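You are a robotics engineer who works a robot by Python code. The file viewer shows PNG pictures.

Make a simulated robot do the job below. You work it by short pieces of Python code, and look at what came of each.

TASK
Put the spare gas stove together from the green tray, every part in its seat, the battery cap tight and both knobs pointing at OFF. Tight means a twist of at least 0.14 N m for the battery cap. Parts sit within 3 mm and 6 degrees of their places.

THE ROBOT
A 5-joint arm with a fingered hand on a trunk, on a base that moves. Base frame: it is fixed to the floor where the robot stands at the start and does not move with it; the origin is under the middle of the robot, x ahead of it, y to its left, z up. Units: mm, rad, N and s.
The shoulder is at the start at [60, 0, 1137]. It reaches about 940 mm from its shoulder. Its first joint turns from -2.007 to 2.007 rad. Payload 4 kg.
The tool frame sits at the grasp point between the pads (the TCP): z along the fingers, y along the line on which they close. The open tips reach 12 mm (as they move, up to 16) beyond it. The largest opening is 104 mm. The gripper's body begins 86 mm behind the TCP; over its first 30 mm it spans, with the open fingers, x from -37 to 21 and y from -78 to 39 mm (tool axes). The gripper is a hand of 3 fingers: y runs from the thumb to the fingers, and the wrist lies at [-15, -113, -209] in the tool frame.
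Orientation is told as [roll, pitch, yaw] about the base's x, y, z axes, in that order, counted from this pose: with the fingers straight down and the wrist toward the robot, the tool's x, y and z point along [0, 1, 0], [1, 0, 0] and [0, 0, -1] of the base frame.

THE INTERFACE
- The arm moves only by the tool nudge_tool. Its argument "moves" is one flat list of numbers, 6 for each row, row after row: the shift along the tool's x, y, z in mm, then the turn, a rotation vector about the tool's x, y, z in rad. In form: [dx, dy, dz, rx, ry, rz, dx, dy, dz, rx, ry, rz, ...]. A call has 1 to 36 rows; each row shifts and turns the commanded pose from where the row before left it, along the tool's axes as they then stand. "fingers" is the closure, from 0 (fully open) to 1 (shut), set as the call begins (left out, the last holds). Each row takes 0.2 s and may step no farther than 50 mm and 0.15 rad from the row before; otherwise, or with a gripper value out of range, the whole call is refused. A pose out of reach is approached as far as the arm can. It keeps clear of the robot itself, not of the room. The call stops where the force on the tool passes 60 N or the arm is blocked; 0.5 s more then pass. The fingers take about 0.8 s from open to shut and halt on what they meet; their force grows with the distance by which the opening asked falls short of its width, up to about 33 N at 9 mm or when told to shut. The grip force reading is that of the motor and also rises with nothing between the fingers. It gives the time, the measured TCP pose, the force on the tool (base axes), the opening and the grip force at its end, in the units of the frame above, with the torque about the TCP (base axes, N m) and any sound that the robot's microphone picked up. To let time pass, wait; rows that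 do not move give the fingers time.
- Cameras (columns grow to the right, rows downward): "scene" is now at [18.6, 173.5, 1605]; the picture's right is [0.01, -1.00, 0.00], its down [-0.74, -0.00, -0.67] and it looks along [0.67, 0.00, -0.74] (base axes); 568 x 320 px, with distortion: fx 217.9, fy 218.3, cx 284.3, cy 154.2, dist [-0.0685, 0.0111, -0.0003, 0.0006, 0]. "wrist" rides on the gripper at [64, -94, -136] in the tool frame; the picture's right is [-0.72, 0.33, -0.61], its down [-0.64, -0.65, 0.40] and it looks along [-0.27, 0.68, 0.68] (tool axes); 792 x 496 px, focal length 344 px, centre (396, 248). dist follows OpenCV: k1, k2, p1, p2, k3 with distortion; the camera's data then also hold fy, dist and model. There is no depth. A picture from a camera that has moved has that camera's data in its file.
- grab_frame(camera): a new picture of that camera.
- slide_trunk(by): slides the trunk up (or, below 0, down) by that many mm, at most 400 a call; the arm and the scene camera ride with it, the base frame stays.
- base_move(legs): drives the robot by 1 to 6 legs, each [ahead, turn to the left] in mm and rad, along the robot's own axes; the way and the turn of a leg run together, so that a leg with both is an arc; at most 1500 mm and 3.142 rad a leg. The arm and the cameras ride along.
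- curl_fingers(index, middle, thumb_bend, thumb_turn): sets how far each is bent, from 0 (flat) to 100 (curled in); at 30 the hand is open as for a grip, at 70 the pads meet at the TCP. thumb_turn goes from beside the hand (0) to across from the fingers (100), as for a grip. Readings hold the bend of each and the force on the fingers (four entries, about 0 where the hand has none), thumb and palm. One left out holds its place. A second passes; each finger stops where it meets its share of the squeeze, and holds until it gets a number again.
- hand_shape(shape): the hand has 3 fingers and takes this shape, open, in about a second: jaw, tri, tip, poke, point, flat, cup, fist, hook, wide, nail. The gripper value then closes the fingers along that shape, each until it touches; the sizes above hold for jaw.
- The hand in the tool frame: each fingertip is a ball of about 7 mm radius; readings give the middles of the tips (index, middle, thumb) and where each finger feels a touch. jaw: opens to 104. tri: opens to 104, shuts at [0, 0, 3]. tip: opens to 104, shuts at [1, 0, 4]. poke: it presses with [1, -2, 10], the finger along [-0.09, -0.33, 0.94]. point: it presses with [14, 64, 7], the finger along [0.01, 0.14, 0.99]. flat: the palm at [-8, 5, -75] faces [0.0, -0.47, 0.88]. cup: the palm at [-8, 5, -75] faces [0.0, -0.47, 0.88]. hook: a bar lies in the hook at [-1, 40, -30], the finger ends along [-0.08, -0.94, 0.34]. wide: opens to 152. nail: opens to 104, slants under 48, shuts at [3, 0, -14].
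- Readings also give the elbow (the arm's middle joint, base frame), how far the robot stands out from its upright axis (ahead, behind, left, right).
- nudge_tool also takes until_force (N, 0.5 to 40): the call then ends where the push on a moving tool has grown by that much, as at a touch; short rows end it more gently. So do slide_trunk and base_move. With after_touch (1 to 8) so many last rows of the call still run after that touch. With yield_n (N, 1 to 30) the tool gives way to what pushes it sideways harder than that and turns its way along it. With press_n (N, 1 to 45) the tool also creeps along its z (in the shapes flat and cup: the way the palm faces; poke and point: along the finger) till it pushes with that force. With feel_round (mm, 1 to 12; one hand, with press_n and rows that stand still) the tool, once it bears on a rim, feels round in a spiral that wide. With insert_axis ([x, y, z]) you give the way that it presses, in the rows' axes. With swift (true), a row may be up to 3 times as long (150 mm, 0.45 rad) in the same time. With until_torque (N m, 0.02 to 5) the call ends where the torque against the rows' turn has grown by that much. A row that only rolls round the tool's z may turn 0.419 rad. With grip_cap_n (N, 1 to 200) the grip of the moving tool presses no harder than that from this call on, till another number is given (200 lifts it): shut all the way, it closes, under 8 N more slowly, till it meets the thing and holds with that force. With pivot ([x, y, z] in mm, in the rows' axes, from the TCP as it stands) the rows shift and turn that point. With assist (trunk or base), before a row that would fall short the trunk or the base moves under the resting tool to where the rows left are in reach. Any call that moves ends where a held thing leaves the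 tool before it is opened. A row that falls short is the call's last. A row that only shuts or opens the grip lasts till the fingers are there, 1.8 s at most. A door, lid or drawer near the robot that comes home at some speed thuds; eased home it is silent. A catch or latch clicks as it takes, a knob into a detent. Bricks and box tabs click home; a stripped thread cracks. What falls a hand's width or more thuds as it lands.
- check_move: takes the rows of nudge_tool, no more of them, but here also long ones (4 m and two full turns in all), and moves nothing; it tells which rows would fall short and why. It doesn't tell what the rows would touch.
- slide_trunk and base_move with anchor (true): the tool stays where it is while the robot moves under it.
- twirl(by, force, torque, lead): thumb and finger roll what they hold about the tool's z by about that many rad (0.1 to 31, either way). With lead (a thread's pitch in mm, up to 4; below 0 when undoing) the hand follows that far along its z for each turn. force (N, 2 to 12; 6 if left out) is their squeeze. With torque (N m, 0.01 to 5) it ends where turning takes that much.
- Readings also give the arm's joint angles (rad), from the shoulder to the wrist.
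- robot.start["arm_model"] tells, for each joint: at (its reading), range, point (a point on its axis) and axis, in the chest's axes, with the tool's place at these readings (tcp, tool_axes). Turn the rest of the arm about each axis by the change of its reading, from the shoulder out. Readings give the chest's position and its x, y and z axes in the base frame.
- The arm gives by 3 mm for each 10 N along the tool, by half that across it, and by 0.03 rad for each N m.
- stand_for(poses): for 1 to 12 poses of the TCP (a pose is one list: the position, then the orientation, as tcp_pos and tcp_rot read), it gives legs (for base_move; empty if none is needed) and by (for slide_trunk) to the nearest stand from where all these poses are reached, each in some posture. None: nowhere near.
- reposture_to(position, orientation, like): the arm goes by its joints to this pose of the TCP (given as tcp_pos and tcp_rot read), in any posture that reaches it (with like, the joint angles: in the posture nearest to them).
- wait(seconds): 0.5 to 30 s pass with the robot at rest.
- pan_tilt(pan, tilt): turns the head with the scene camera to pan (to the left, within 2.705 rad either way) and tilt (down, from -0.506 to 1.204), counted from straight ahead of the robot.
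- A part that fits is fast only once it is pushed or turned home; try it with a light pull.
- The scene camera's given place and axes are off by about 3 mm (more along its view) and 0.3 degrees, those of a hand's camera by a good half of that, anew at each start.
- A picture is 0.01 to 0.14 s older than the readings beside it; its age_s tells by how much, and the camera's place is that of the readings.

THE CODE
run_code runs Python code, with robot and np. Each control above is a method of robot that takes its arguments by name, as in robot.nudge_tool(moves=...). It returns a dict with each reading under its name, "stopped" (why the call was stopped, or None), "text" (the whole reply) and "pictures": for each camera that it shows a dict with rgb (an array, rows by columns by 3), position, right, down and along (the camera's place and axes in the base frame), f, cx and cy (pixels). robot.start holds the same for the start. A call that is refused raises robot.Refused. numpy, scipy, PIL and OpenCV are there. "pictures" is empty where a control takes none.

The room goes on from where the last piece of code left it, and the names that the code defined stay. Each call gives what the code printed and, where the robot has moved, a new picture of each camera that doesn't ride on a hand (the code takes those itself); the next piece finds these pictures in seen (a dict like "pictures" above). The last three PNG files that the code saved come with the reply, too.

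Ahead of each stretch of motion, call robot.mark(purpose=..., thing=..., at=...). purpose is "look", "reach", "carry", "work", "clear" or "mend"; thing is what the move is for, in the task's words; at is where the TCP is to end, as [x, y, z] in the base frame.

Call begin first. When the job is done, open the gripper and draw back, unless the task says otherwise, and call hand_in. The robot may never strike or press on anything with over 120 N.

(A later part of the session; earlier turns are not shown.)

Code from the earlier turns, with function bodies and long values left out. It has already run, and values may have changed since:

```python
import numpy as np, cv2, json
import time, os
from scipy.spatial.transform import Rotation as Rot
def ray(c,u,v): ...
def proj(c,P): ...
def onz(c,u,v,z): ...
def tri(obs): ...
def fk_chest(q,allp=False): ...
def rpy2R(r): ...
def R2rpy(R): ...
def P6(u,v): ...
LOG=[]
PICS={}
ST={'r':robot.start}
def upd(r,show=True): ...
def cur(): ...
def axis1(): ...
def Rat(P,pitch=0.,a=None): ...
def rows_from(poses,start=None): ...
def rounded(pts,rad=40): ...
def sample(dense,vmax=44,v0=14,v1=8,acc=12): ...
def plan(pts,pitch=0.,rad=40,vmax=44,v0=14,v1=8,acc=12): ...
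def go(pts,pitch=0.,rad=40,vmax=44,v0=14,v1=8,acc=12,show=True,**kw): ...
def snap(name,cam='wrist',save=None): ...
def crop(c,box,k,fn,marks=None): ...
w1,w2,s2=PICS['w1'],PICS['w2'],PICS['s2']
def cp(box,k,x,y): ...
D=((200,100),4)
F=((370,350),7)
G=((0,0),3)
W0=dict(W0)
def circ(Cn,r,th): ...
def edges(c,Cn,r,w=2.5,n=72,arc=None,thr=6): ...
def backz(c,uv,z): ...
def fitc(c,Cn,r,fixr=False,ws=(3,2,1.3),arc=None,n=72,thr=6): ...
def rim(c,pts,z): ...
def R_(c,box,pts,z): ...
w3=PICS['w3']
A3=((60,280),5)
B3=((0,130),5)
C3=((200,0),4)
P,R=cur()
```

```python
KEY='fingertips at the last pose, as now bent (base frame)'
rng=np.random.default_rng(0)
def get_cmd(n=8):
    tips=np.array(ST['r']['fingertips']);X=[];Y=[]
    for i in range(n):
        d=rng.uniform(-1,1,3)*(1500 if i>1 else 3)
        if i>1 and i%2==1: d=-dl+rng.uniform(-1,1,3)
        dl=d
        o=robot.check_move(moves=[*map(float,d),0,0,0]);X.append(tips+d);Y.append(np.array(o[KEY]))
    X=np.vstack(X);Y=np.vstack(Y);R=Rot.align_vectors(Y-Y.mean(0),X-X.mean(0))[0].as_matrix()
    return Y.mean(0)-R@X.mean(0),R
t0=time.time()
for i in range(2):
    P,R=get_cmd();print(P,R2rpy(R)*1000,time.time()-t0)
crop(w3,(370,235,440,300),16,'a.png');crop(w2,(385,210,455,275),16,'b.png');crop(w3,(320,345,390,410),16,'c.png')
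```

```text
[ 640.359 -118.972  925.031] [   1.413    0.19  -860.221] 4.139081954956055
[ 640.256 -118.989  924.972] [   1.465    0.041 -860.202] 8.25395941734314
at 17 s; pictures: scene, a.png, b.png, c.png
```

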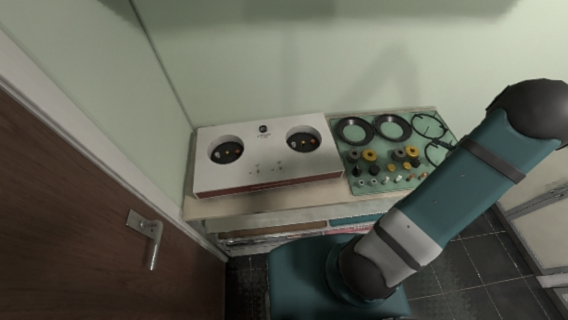

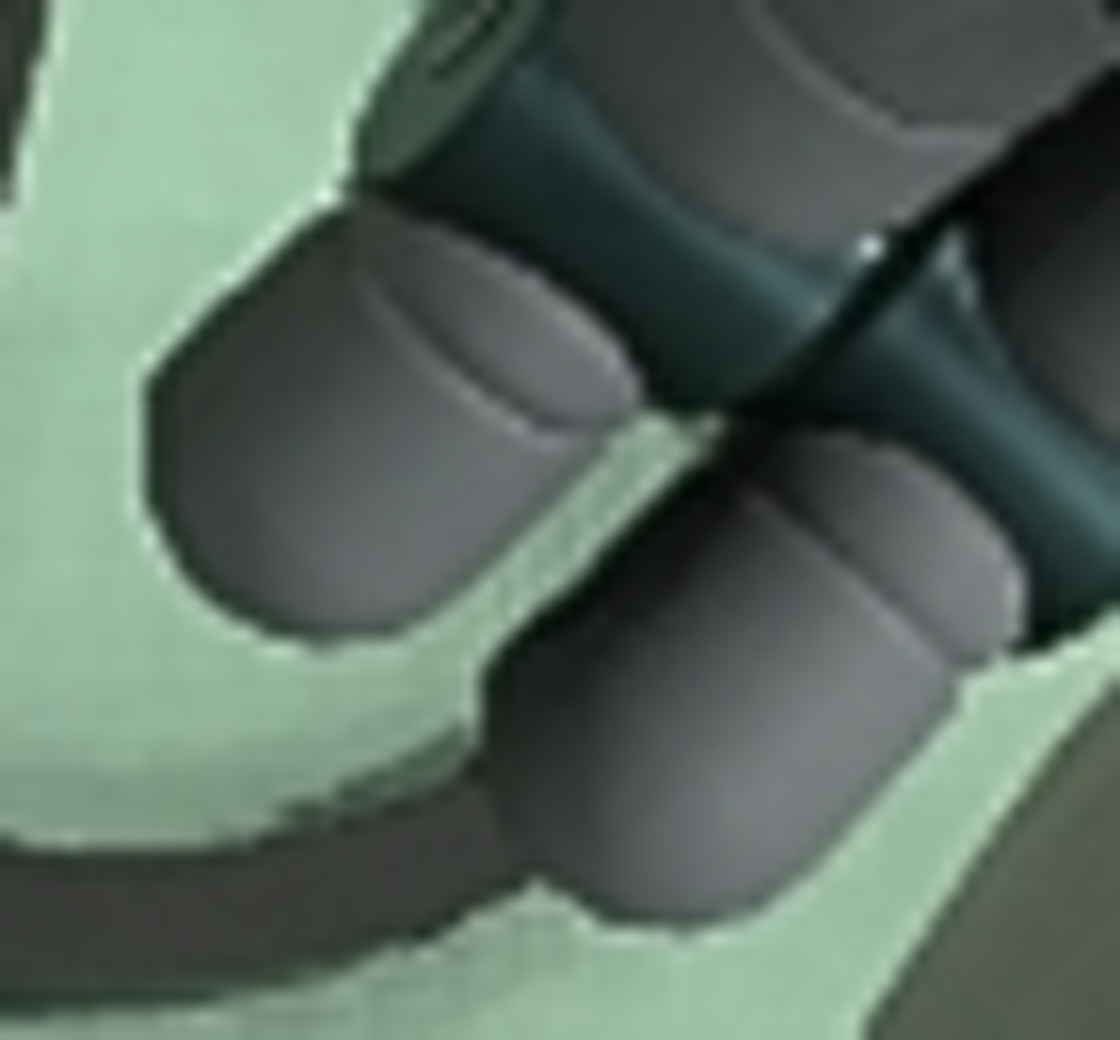

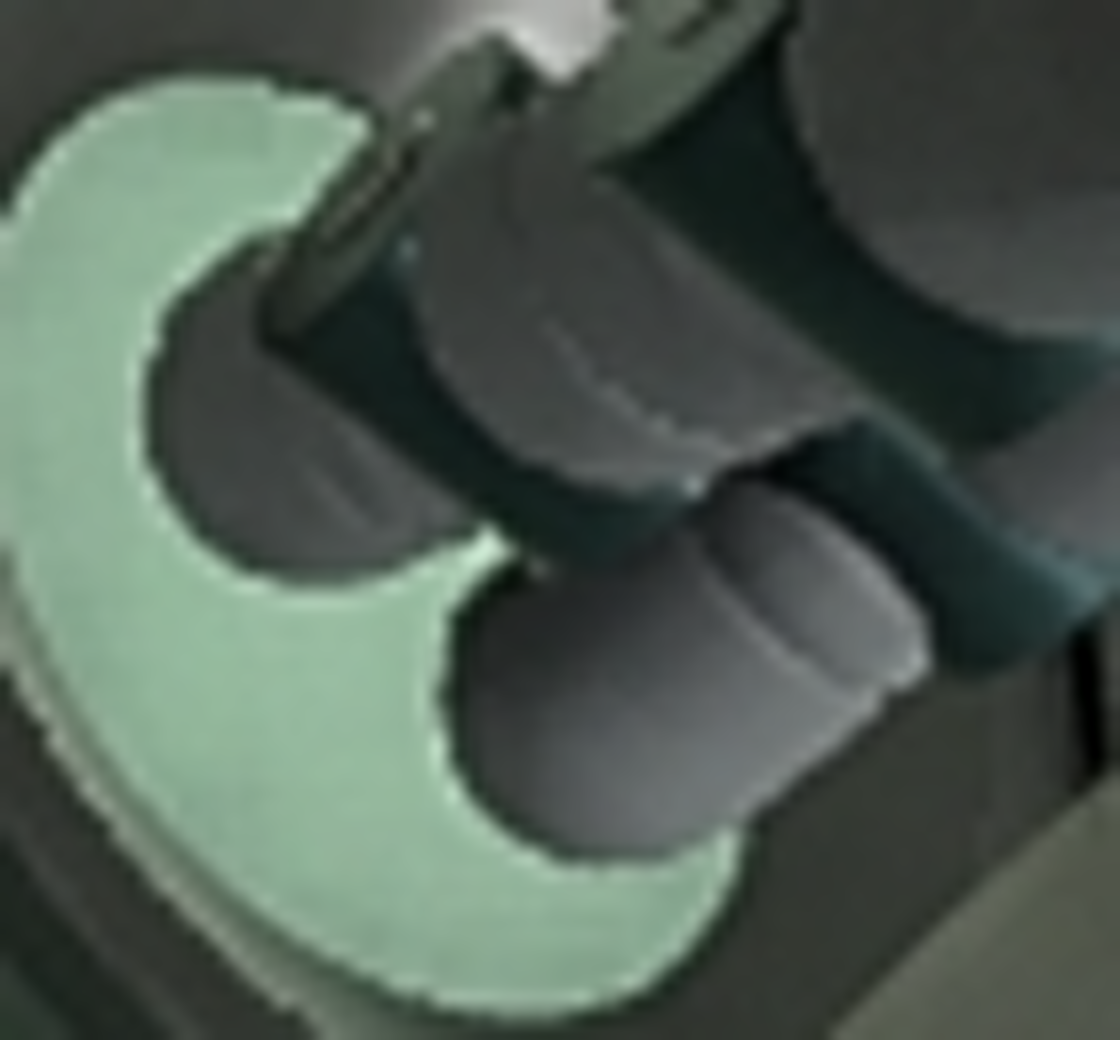

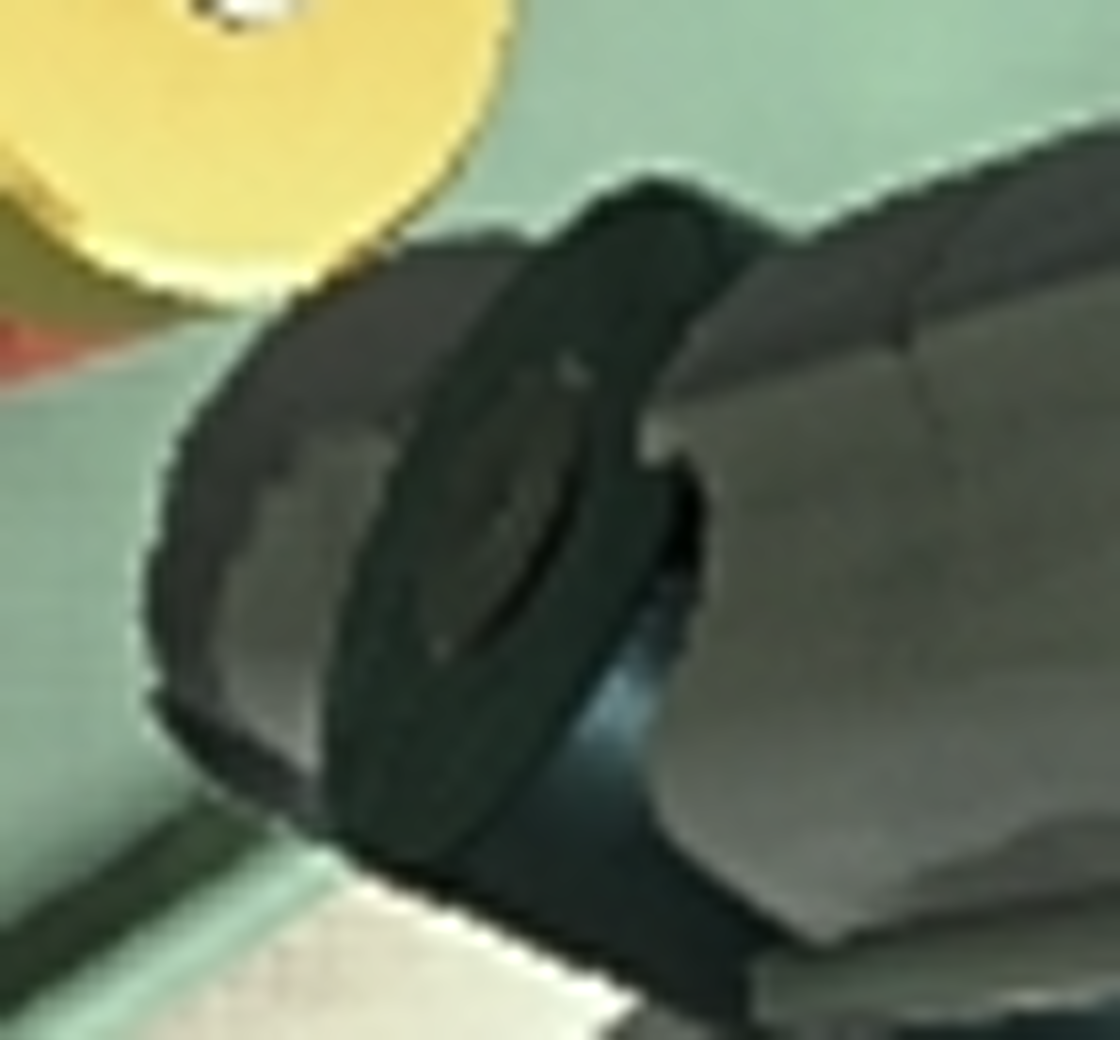

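```python
def mount(c):
    P,R=c['tcp'];Rc=np.array([c['right'],c['down'],c['along']]).T
    return R.T@(c['position']-P),Rot.from_matrix(R.T@Rc)
ms=[mount(c) for c in (W0,w1,w2,w3)]
MP=np.mean([m[0] for m in ms],0);MR=Rot.concatenate([m[1] for m in ms]).mean().as_matrix()
print(MP,MR.T,[ (m[1].inv()*Rot.from_matrix(MR)).as_rotvec()*1000 for m in ms])
def toolcam(mp=None,mr=None):
    mp=MP if mp is None else mp;mr=MR if mr is None else mr
    return dict(position=mp,right=mr[:,0],down=mr[:,1],along=mr[:,2],f=344.2,cx=396.,cy=248.)
obs=[(w3['rd']['fingertips'][0],cp((370,235),16,335,450)),(w3['rd']['fingertips'][1],cp((370,235),16,675,730)),(w2['rd']['fingertips'][0],cp((385,210),16,321,410)),(w2['rd']['fingertips'][1],cp((385,210),16,629,683))]
for t,uv in obs: print(t,uv,np.array(uv)-proj(toolcam(),t)[0])
```

```text
[  64.296  -94.005 -136.104] [[-0.719  0.326 -0.613]
 [-0.641 -0.653  0.405]
 [-0.268  0.684  0.679]] [array([-0.536,  0.09 ,  0.434]), array([1.281, 0.105, 0.392]), array([-1.165,  0.604, -1.16 ]), array([ 0.421, -0.798,  0.334])]
[5.9, 33.7, 4.0] (390.46875, 262.65625) [-1.661 -4.034]
[-11.0, 33.6, 4.3] (411.71875, 280.15625) [-0.775 -4.806]
[6.7, 57.2, 2.5] (404.59375, 235.15625) [-0.76  -3.629]
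[-10.8, 59.2, 4.0] (423.84375, 252.21875) [-0.49  -3.316]
at 17 s; pictures: none, as the robot has not moved
```

```python
ST['cmd']=get_cmd()
def cmd():
    if ST.get('cmd') is None: ST['cmd']=get_cmd()
    return ST['cmd']
def upd(r,show=True,keep=False):
    ST['r']=r;LOG.append({k:v for k,v in r.items() if k!='pictures'})
    if not keep: ST['cmd']=None
    if show: print('t',r['time'],'pos',r['tcp_pos'],'rot',r['tcp_rot'],'F',r['contact_force'],'T',r['wrist_torque'],'gap',r['finger_gap'],'gf',r['grasp_force'],'ff',r['finger forces'],'stop',r['stopped'])
    extra={k:v for k,v in r.items() if k not in robot.start}
    if extra and show: print('  extra',extra)
    return r
def plan(pts,pitch=0.,rad=40,vmax=44,v0=14,v1=8,acc=12):
    P,R=cmd();p0=R2rpy(R)[1]
    Ps=sample(rounded([P]+list(pts),rad),vmax,v0,v1,acc);n=len(Ps)
    return [(Q,Rat(Q,p0+(pitch-p0)*min(1,(i+1)/max(1,n-2)))) for i,Q in enumerate(Ps)]
def run(poses,show=True,**kw):
    assert len(poses)<=36,len(poses)
    r=robot.nudge_tool(moves=rows_from(poses,cmd()),**kw)
    plain=r['stopped'] is None and not any(k in kw for k in('press_n','yield_n','until_force','until_torque','assist')) and 'short' not in r['text']
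    upd(r,show,keep=plain)
    if plain: ST['cmd']=(np.array(poses[-1][0],float),poses[-1][1])
    LOG[-1]['cmd']=ST['cmd']
    return r
def go(pts,pitch=0.,rad=40,vmax=44,v0=14,v1=8,acc=12,show=True,**kw):
    return run(plan(pts,pitch,rad,vmax,v0,v1,acc),show,**kw)
def grip(f,n=1,**kw):
    r=run([cmd()]*n,fingers=f,**kw);print('  tips',r['fingertips']);return r
def err(): return cur()[0]-cmd()[0]
def tcp_for(part,off=(-2.5,0.),z=None,pitch=0.):
    P=np.array(part,float)
    for _ in range(3):
        R=Rat(P,pitch);P=np.array(part,float)-R@np.array([off[0],off[1],0])
    if z is not None: P[2]=z
    return P
T=tcp_for([637.6,-121,0],z=863.5)-err()*0.7;print(T)
go([T+[0,0,30],T],rad=15,vmax=30)
c=snap('w4',save='a.png')
grip(1.0,grip_cap_n=15)
c=snap('w5',save='b.png')
print(ST['r']['text'])
```

```text
[ 639.903 -120.514  863.711]
t 18.5 pos [640.9, -120.0, 863.7] rot [0.0, 0.003, -0.859] F [-0.6, -0.3, -0.3] T [0.02, -0.05, 0.0] gap 52.9 gf 0.0 ff [0.0, 0.0, 0.0, 0.0, 0.0, 0.0] stop None
  extra {"joints allow a turn about the tool's z of": [0.0, 0.0]}
t 20.8 pos [640.8, -119.6, 863.6] rot [0.0, 0.003, -0.859] F [0.4, 0.0, -0.4] T [-0.01, 0.01, 0.03] gap 0.0 gf 13.6 ff [0.1, 0.1, 0.1, 0.0, 0.0, 0.0] stop None
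  extra {'mean force': [0.18, 0.09, -0.16], "joints allow a turn about the tool's z of": [0.0, 0.0]}
  tips [[6.2, 4.0, 4.3], [-10.7, 4.0, 4.6], [0.5, -5.8, 2.3]]
time: 20.8
tcp_pos: [640.8, -119.6, 863.6]
tcp_rot: [0.0, 0.003, -0.859]
contact_force: [0.4, 0.0, -0.4]
mean force: [0.18, 0.09, -0.16]
wrist_torque: [-0.01, 0.01, 0.03]
finger_gap: 0.0
grasp_force: 13.6
shape: jaw
bend: [70.0, 71.0, 70.0, 100.0]
finger forces: [0.1, 0.1, 0.1, 0.0, 0.0, 0.0]
fingertips: [[6.2, 4.0, 4.3], [-10.7, 4.0, 4.6], [0.5, -5.8, 2.3]]
joint angles: [1.0, 0.731, 0.0, 1.897, 0.0, -0.129, 0.002]
elbow: [419.6, 112.2, 1365.6]
joints allow a turn about the tool's z of: [0.0, 0.0]
trunk travel left (down, up): [-650.0, 340.0]
robot x, y, heading: [193.8, 299.5, 0.143]
stands out: [423.0, 286.0, 326.0, 523.0]
chest position: [195.7, 295.2, 1137.5]
chest axes: [[0.99, 0.1414, 0.0], [-0.1414, 0.99, 0.0001], [0.0, -0.0001, 1.0]]
head pan, tilt: [-0.099, 0.949]
at 21 s; pictures: scene, a.png, b.png
```

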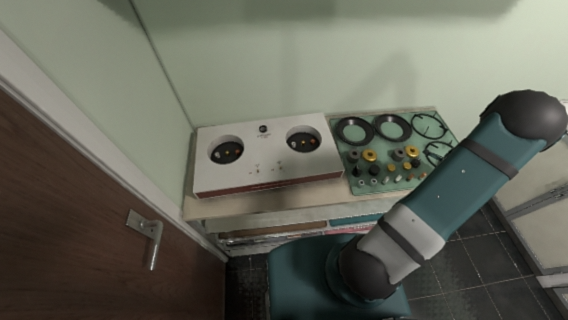

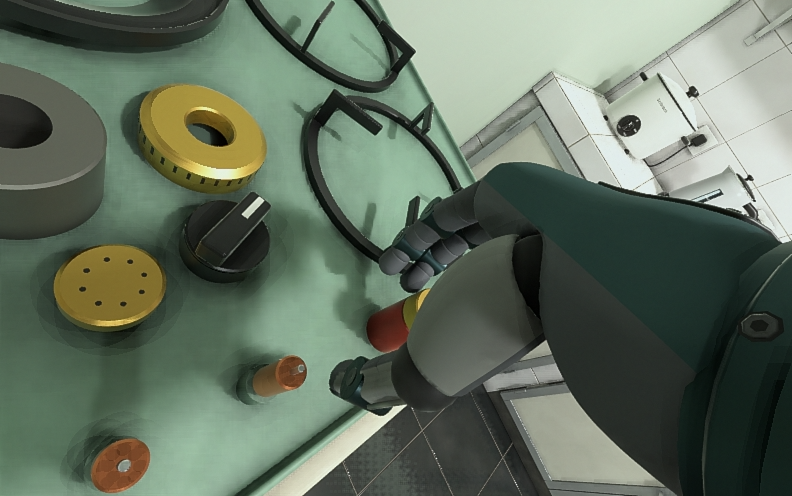

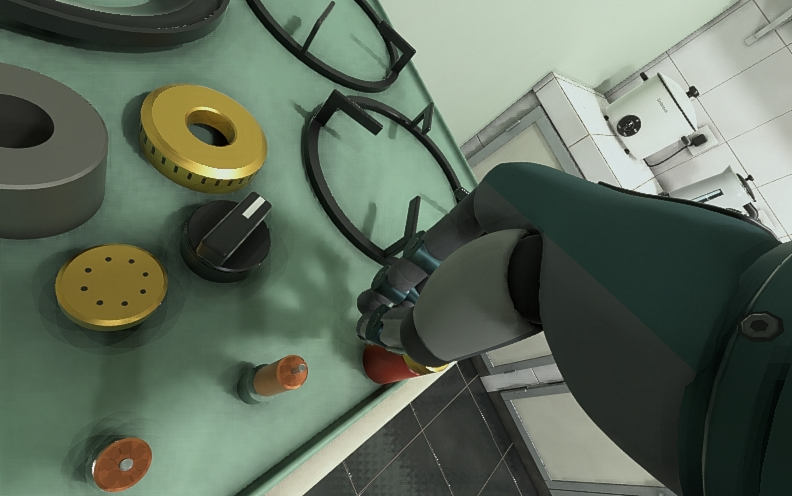

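```python
w4,w5=PICS['w4'],PICS['w5']
th=np.linspace(0,6.28,24)
mk=np.vstack([proj(w4,circ([639,-121,z],13,th)) for z in(820,870)]+[proj(w4,circ([630.5,-68,z],6.5,th)) for z in(834,862)])
crop(w4,(230,240,480,420),6,'a.png',mk);crop(w5,(230,240,480,420),6,'b.png',mk)
c=snap('s3','scene');crop(c,(340,130,460,205),12,'c.png',proj(c,[[639,-121,870],[639,-121,820],[630.5,-68,862]]))
print(w4['position'],w5['position'],w3['position'])
```

```text
[627.   -7.8 999.8] [627.   -7.4 999.8] [ 627.2   -5.6 1061.5]
at 21 s; pictures: a.png, b.png, c.png
```

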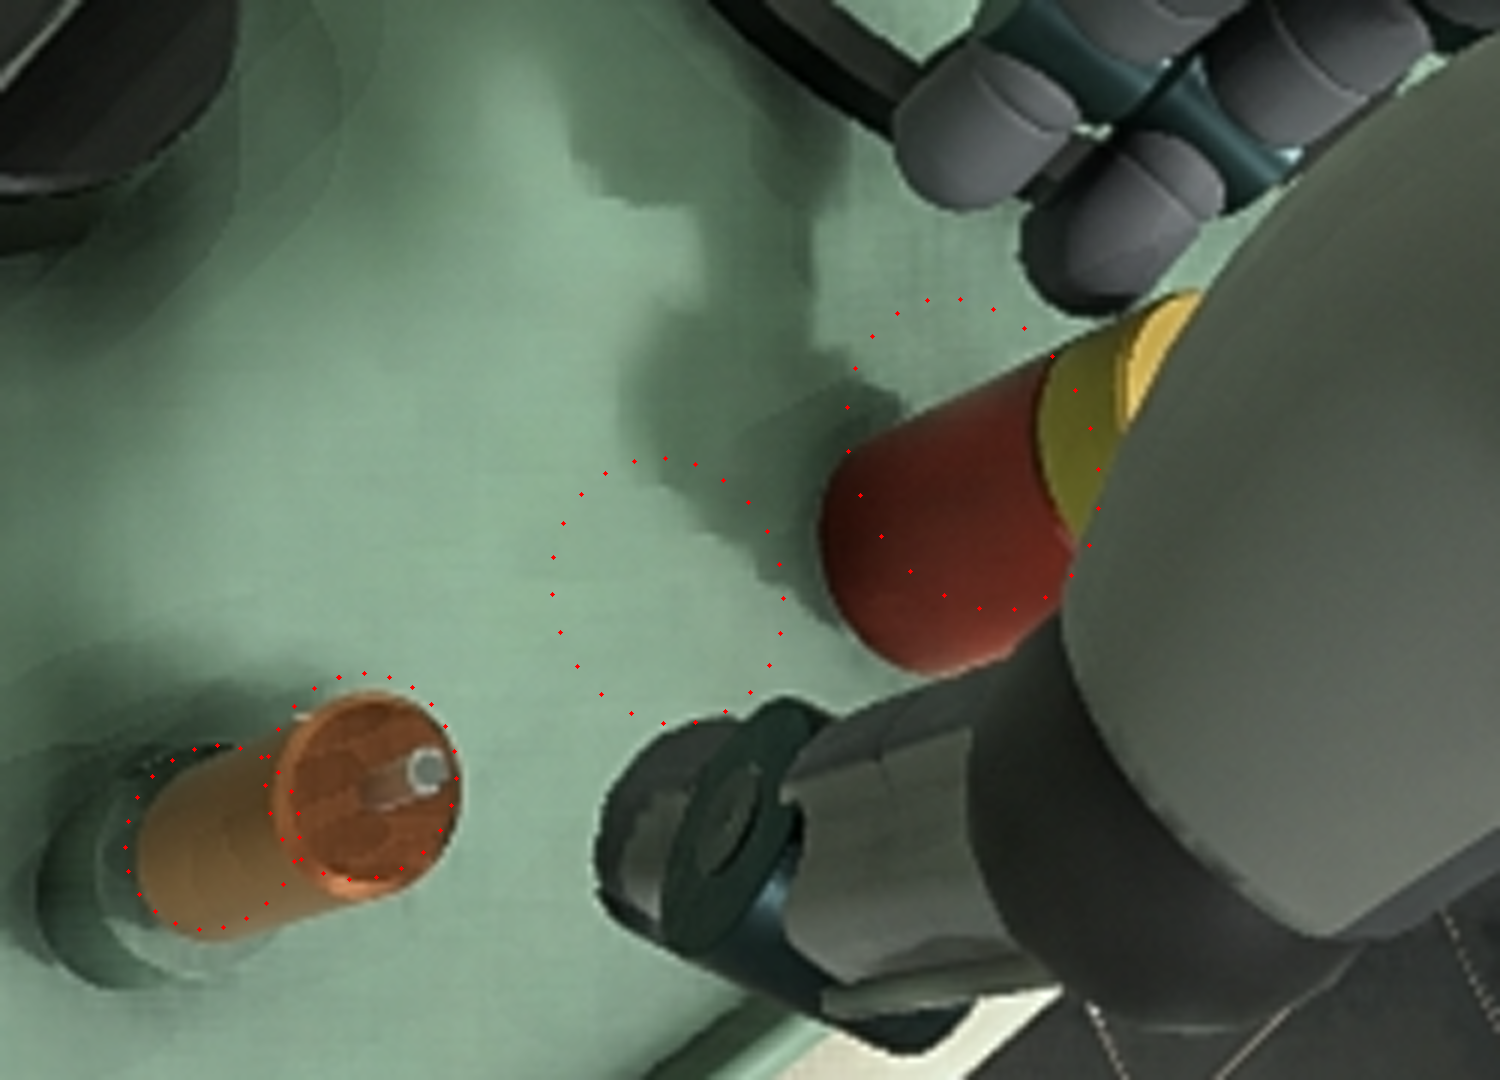

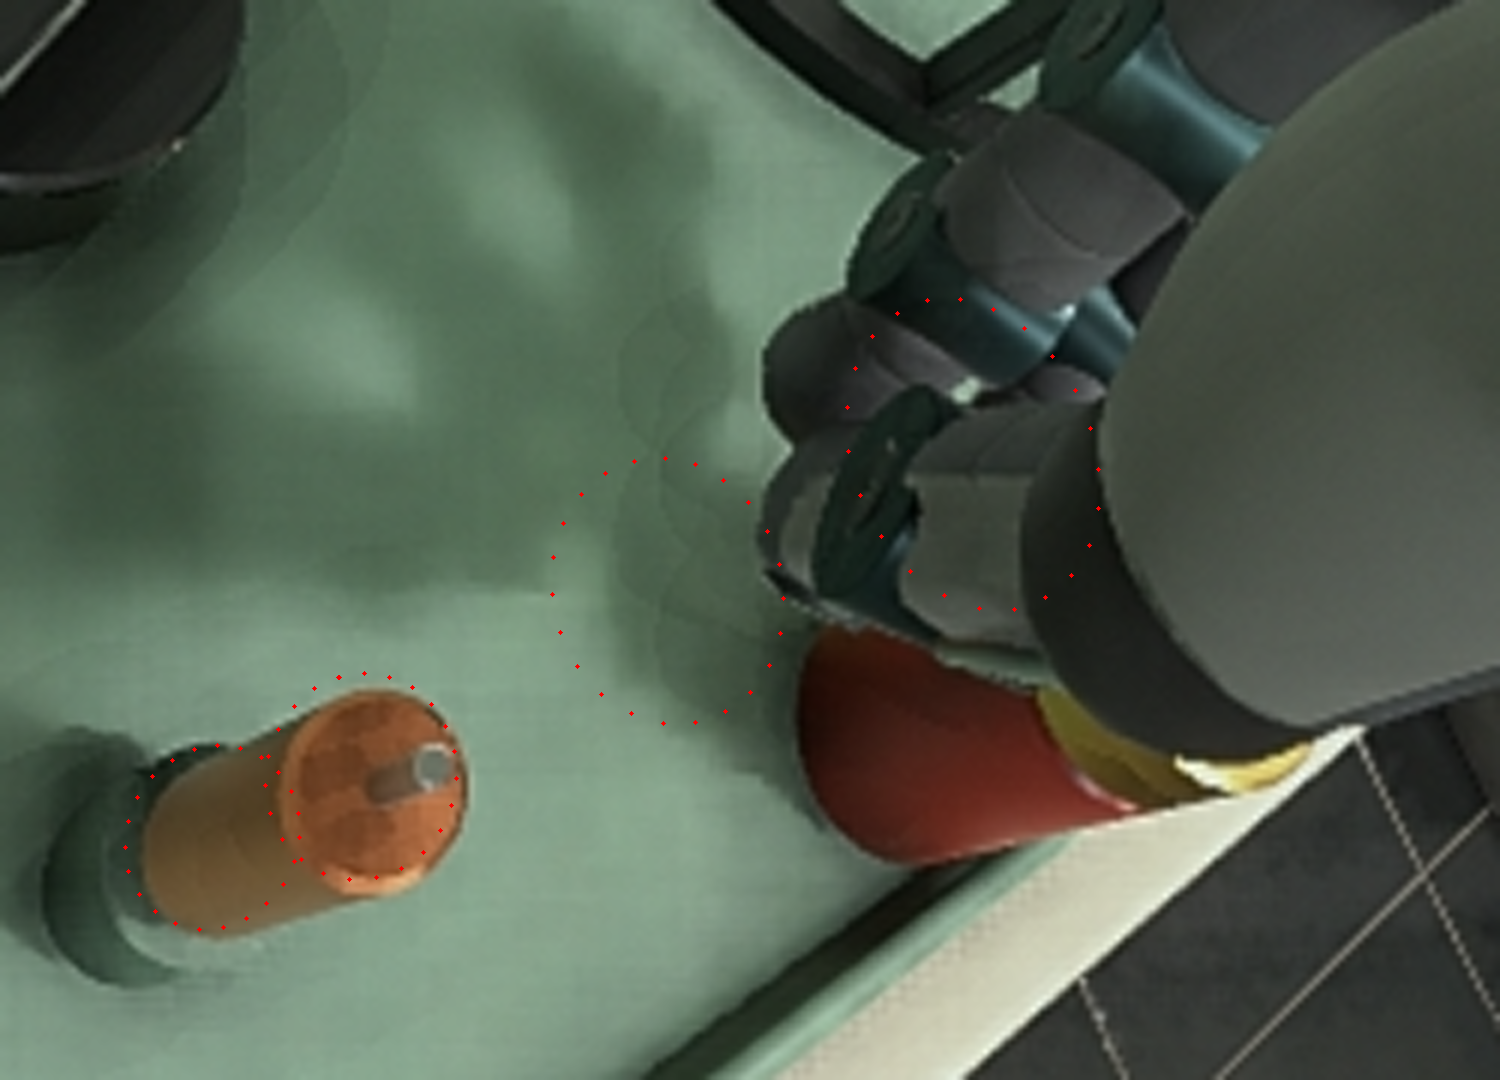

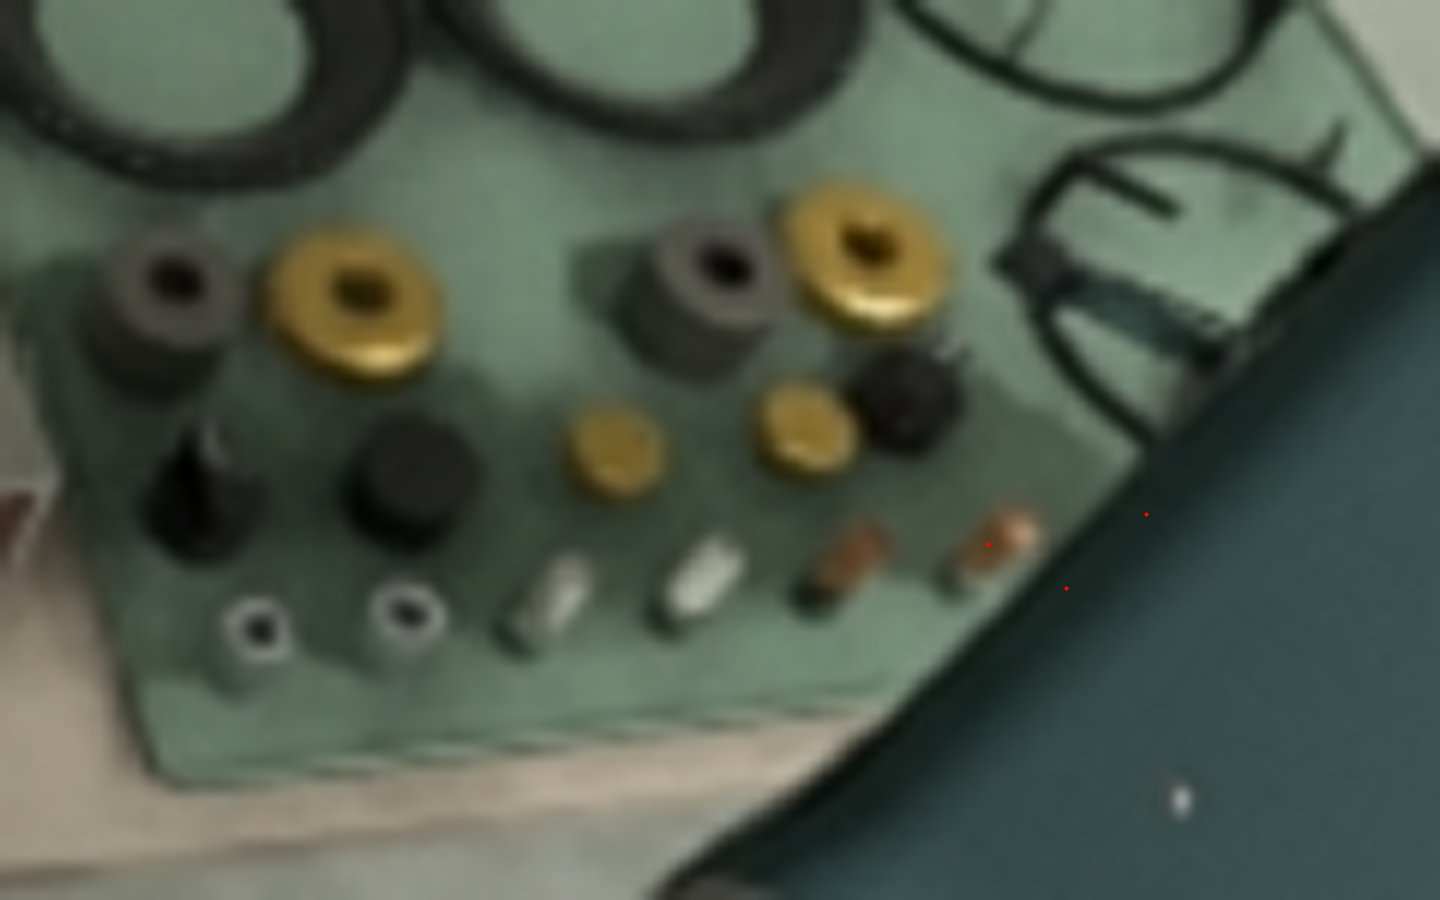

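```python
H=((230,240),6)
print('w4',R_(w4,H,[(822,520),(850,452),(850,630),(925,675)],820))
print('w5',R_(w5,H,[(798,710),(822,632),(825,812),(900,864)],820))
for c_ in (w4,w5):
    b0=R_(c_,H,[(822,520),(850,452),(850,630),(925,675)] if c_ is w4 else [(798,710),(822,632),(825,812),(900,864)],820)[0]
    print(fitc(c_,b0,12.9,fixr=True,arc=(0.6,3.4),n=30)[::3])
# neighbours w3 vs w5
for n,C0,r0 in [('cap2',R_(w3,B3,[(353,980),(590,798),(771,935),(540,1122)],830)[0],16),('crown2',R_(w3,B3,[(853,268),(945,195),(1068,298),(985,362)],838)[0],12),('t1',[622.2,-15,862],6.4),('t2',[630.4,-68.4,862],6.4)]:
    print(n,[ (np.round(f[0],1),round(f[1],2)) for f in [fitc(c_,C0,r0) for c_ in (w3,w4,w5)]])
print(os.listdir('.'))
```

```text
w4 (array([ 634.829, -152.29 ,  820.   ]), np.float64(13.252470436924826))
w5 (array([ 618.415, -142.71 ,  820.   ]), np.float64(13.509874936200566))
(array([ 634.886, -151.797,  820.   ]), 0.08971256907333114)
(array([ 618.266, -141.854,  820.   ]), 0.10774305981595589)
cap2 [(array([686. , -21.4, 830. ]), np.float64(17.15)), (array([686.2, -20.8, 830. ]), np.float64(16.03)), (array([686.4, -20.8, 830. ]), np.float64(16.03))]
crown2 [(array([765.6, -69.6, 838. ]), np.float64(11.78)), (array([764.8, -68.9, 838. ]), np.float64(11.76)), (array([764.8, -68.8, 838. ]), np.float64(11.75))]
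t1 [(array([622.2, -15.1, 862. ]), np.float64(5.65)), (array([621.2, -14.7, 862. ]), np.float64(6.44)), (array([621.1, -14.6, 862. ]), np.float64(6.38))]
t2 [(array([631.1, -68.6, 862. ]), np.float64(5.88)), (array([629.3, -68.1, 862. ]), np.float64(6.45)), (array([629.3, -68.1, 862. ]), np.float64(6.48))]
['now.json', 'pic_w3.pkl', '.link', 'w2.png', 'pic_w5.pkl', 'pic_w4.pkl', 'pic_w2.pkl', '.new', 'a.png', '.mark', 'c.png', 'w.png', '.shown', 'pic_s2.pkl', 'printed.txt', 'pics', 'pic_w1.pkl', 'w1.png', 'pic_s3.pkl', 'b.png']
at 21 s; pictures: none, as the robot has not moved
```

```python
T=tcp_for([616.8,-141.8,0],z=863.5)-err()*0.7;print(T)
robot.mark(purpose="mend",thing="battery",at=[float(x) for x in T])
poses=[cmd()]*2+plan([T],vmax=14,v0=6,v1=6,acc=8)
run(poses,fingers=0.5)
c=snap('w6')
mk=np.vstack([proj(c,circ([618.3,-141.9,z],13,th)) for z in(820,870)])
crop(c,(260,240,480,420),5,'a.png',mk)
f=fitc(c,[618.3,-141.9,820],12.9,fixr=True,arc=(0.6,3.4),n=30);P,R=cur();print(f[0],f[3],R.T@(f[0]-P))
```

```text
[ 618.147 -140.907  863.578]
t 23.3 pos [618.7, -139.9, 863.1] rot [0.002, 0.003, -0.912] F [0.3, -0.2, -0.7] T [0.0, 0.01, -0.01] gap 50.5 gf 0.0 ff [0.0, 0.0, 0.1, 0.1, 0.0, 0.0] stop None
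  extra {"joints allow a turn about the tool's z of": [0.0, 0.0]}
[ 617.88  -141.919  820.   ] 0.10352585453481389 [-1.971  1.224 43.093]
at 23 s; pictures: scene, a.png
```

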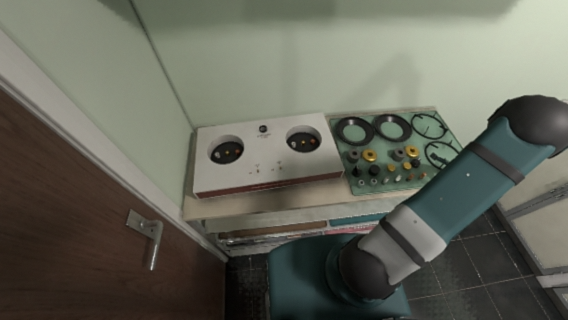

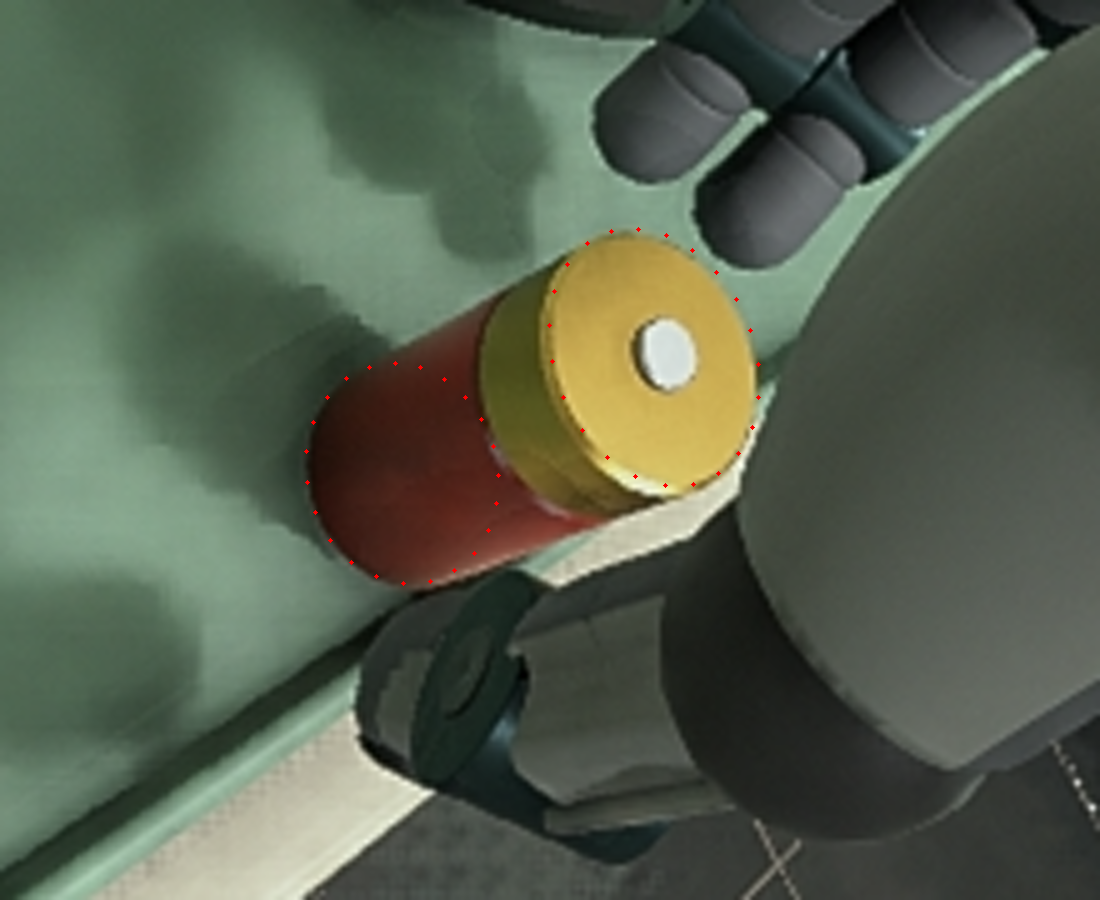

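```python
robot.mark(purpose="reach",thing="battery",at=[618,-141,864])
grip(1.0,grip_cap_n=15)
c=snap('w7');crop(c,(260,240,480,420),5,'a.png',mk)
print(R_(w1,D,[(818,620),(830,665),(868,690),(905,678),(830,594)],894))
crop(w1,(390,225,445,285),16,'b.png')
print(onz(s2,*cp(*G,790,385),905),onz(s2,*cp(*G,678,448),894),onz(s2,*cp(*G,911,417),894))
```

```text
t 25.0 pos [618.5, -139.9, 863.1] rot [0.002, 0.003, -0.912] F [-0.4, 0.6, 0.9] T [-0.01, 0.02, 0.02] gap 18.6 gf 10.6 ff [4.6, 1.7, 0.0, 0.0, 6.9, 0.0] stop None
  extra {'mean force': [0.06, 0.03, 0.16], 'touch': [[3.2, 13.4, 4.6], [-6.5, 11.1, 4.4], [-0.4, -13.1, 2.2]], "joints allow a turn about the tool's z of": [0.0, 0.0]}
  tips [[5.9, 16.7, 4.0], [-10.6, 14.8, 4.0], [0.5, -18.0, 2.5]]
(array([804.888, 584.966, 894.   ]), np.float64(18.86263273309465))
[811.765 579.091 905.   ] [701.885 721.379 894.   ] [768.918 406.413 894.   ]
at 25 s; pictures: scene, a.png, b.png
```

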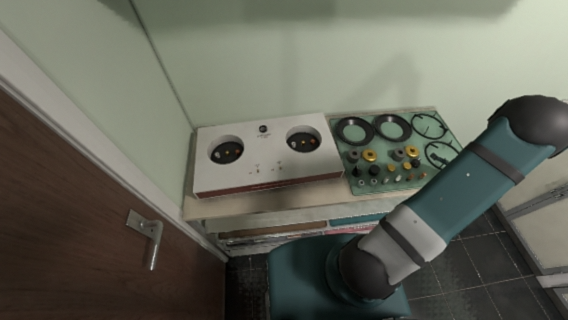

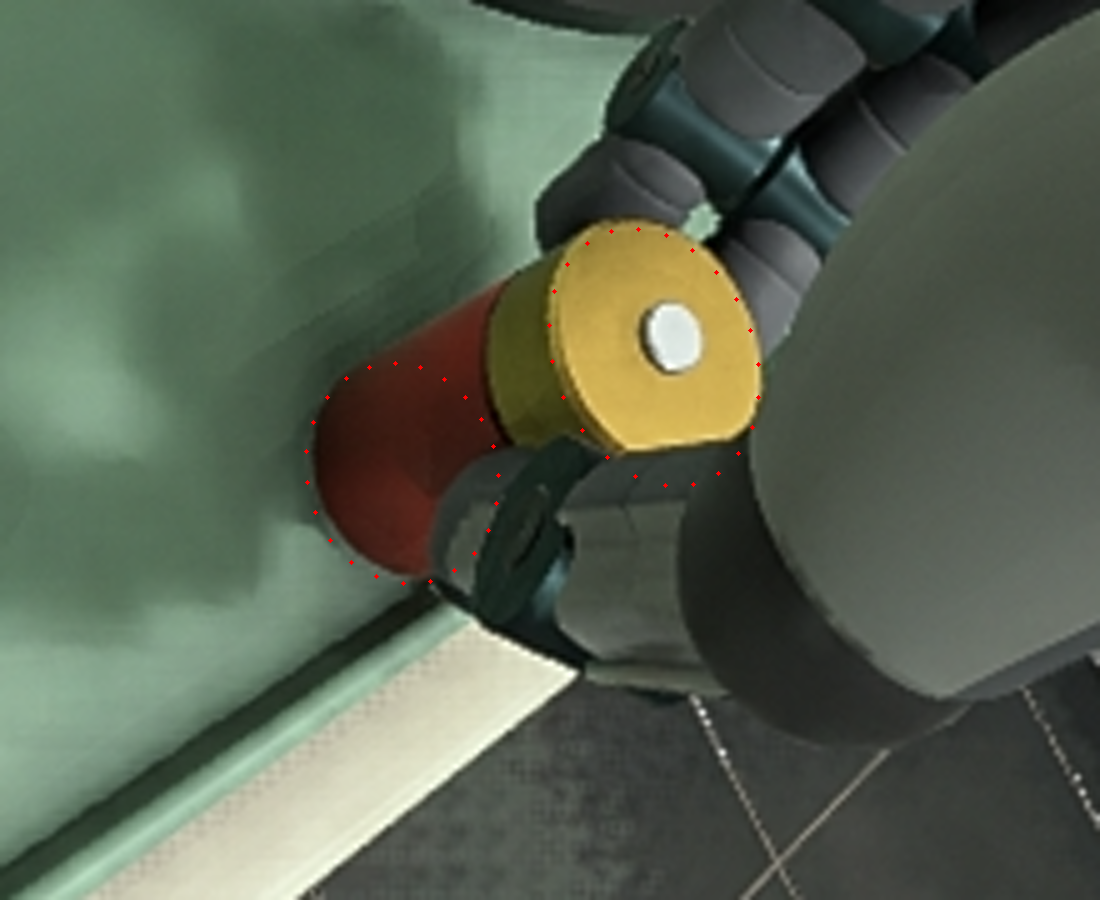

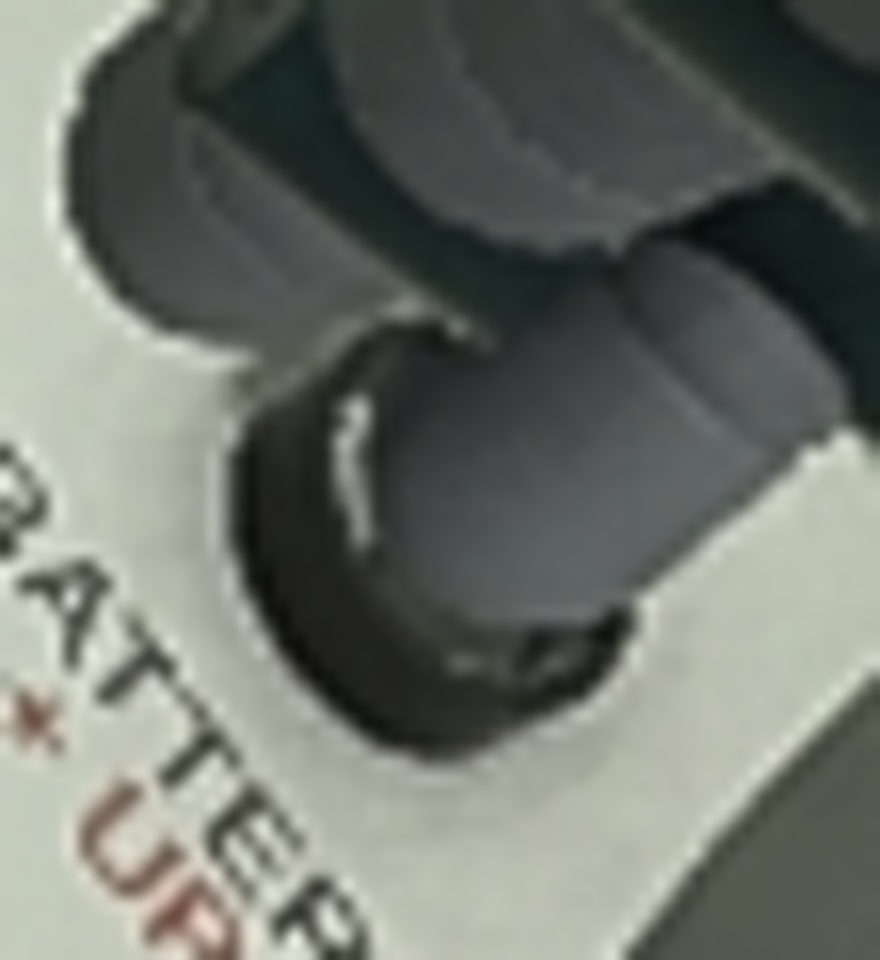

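```python
T=tcp_for([805,585,0],z=965)
robot.mark(purpose="carry",thing="battery",at=[float(T[0]),float(T[1]),925])
P=cmd()[0]
go([[P[0],P[1],965],[760,250,990],[T[0],T[1],990],T],rad=[50,150,25],vmax=48)
c=snap('w8',save='w.png');crop(c,(260,240,480,420),5,'a.png')
print(ST['r']['fingertips'],err())
```

```text
t 29.8 pos [803.6, 588.8, 966.2] rot [-0.002, -0.003, 0.448] F [0.2, 0.0, 0.0] T [0.01, 0.02, 0.0] gap 18.6 gf 15.3 ff [10.3, 4.7, 0.1, 0.0, 13.5, 0.0] stop None
  extra {'touch': [[3.2, 12.5, 4.6], [-9.6, 10.4, 3.0], [-0.1, -12.5, 4.1]], "joints allow a turn about the tool's z of": [0.0, 0.0]}
[[5.4, 15.7, 3.9], [-11.0, 14.1, 2.4], [0.5, -18.0, 2.5]] [-0.307  1.552  1.2  ]
at 30 s; pictures: scene, w.png, a.png
```

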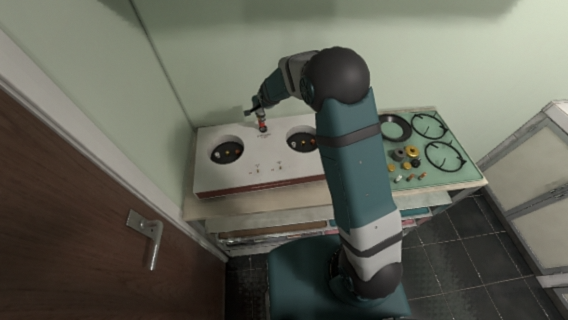

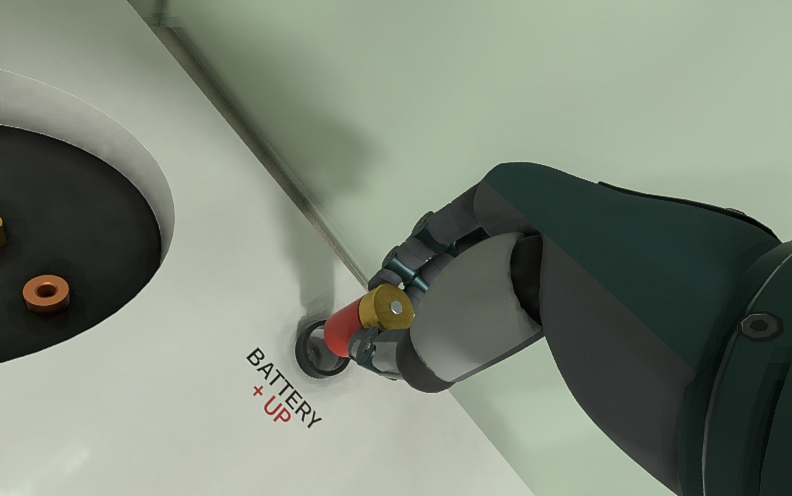

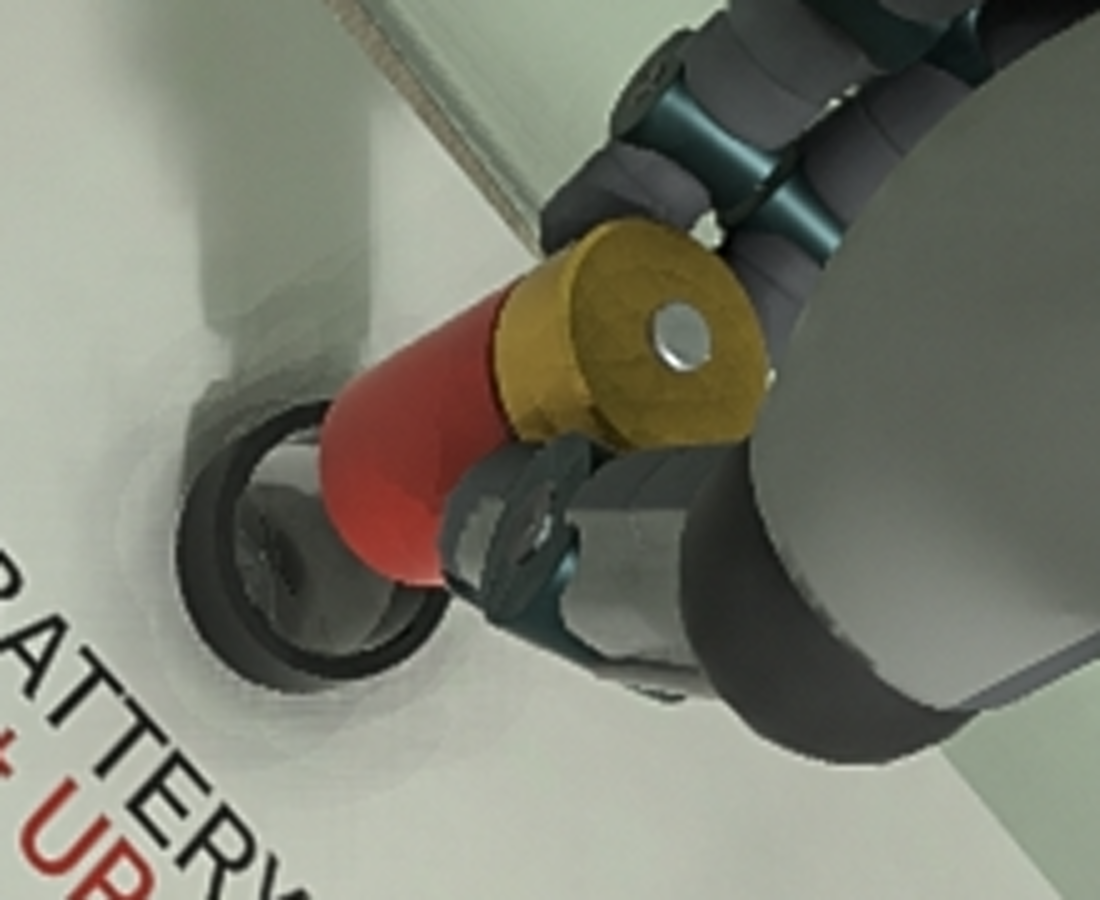

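```python
w8=PICS['w8'];J=((260,240),5)
def show_c(c,box,k,fn,circs):
    mk=np.vstack([proj(c,circ(C_,r_,np.linspace(0,2*np.pi,36,endpoint=False))) for C_,r_ in circs]);crop(c,box,k,fn,mk)
print('plus',tri([(w1,*cp(*D,768,680)),(w8,257.5,391)]))
print('cuL',tri([(w1,*cp(*D,433.5,471)),(w8,46,291)]))
b=R_(w8,J,[(176,560),(200,640),(260,685),(305,693),(190,490)],894);print('base',b)
for z in (902,904,906,908):
    print(z,R_(w8,J,[(215,520),(240,440),(325,400),(345,680),(445,615),(250,630)],z),R_(w8,J,[(236,525),(265,452),(318,428),(335,655),(270,620),(420,595)],z))
P,R=cur()
print('bot',R_(w8,J,[(320,460),(335,400),(350,550),(420,586)],923.1),'top',R_(w8,J,[(572,310),(640,220),(725,270),(768,375),(610,420)],973))
print(onz(w8,*cp(*J,683,336),974.5))
crop(w8,(285,275,425,390),10,'a.png')
```

```text
plus (array([760.826, 586.509, 891.467]), [0.31943909219210553, 0.31943909219217903])
cuL (array([705.085, 685.806, 865.605]), [0.19537537002634986, 0.19537537002634883])
base (array([804.157, 585.466, 894.   ]), np.float64(16.890765107095955))
902 (array([806.438, 585.319, 902.   ]), np.float64(17.530321469000945)) (array([805.453, 585.469, 902.   ]), np.float64(13.94683416659955))
904 (array([805.283, 585.517, 904.   ]), np.float64(17.355018254287174)) (array([804.308, 585.665, 904.   ]), np.float64(13.807365824944384))
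906 (array([804.127, 585.715, 906.   ]), np.float64(17.179715039600662)) (array([803.162, 585.862, 906.   ]), np.float64(13.667897483256212))
908 (array([802.972, 585.913, 908.   ]), np.float64(17.004411824897755)) (array([802.017, 586.058, 908.   ]), np.float64(13.52842914157919))
bot (array([807.331, 588.359, 923.1  ]), np.float64(13.54830201593064)) top (array([807.429, 589.577, 973.   ]), np.float64(12.281698901775087))
[807.612 589.459 974.5  ]
at 30 s; pictures: a.png
```

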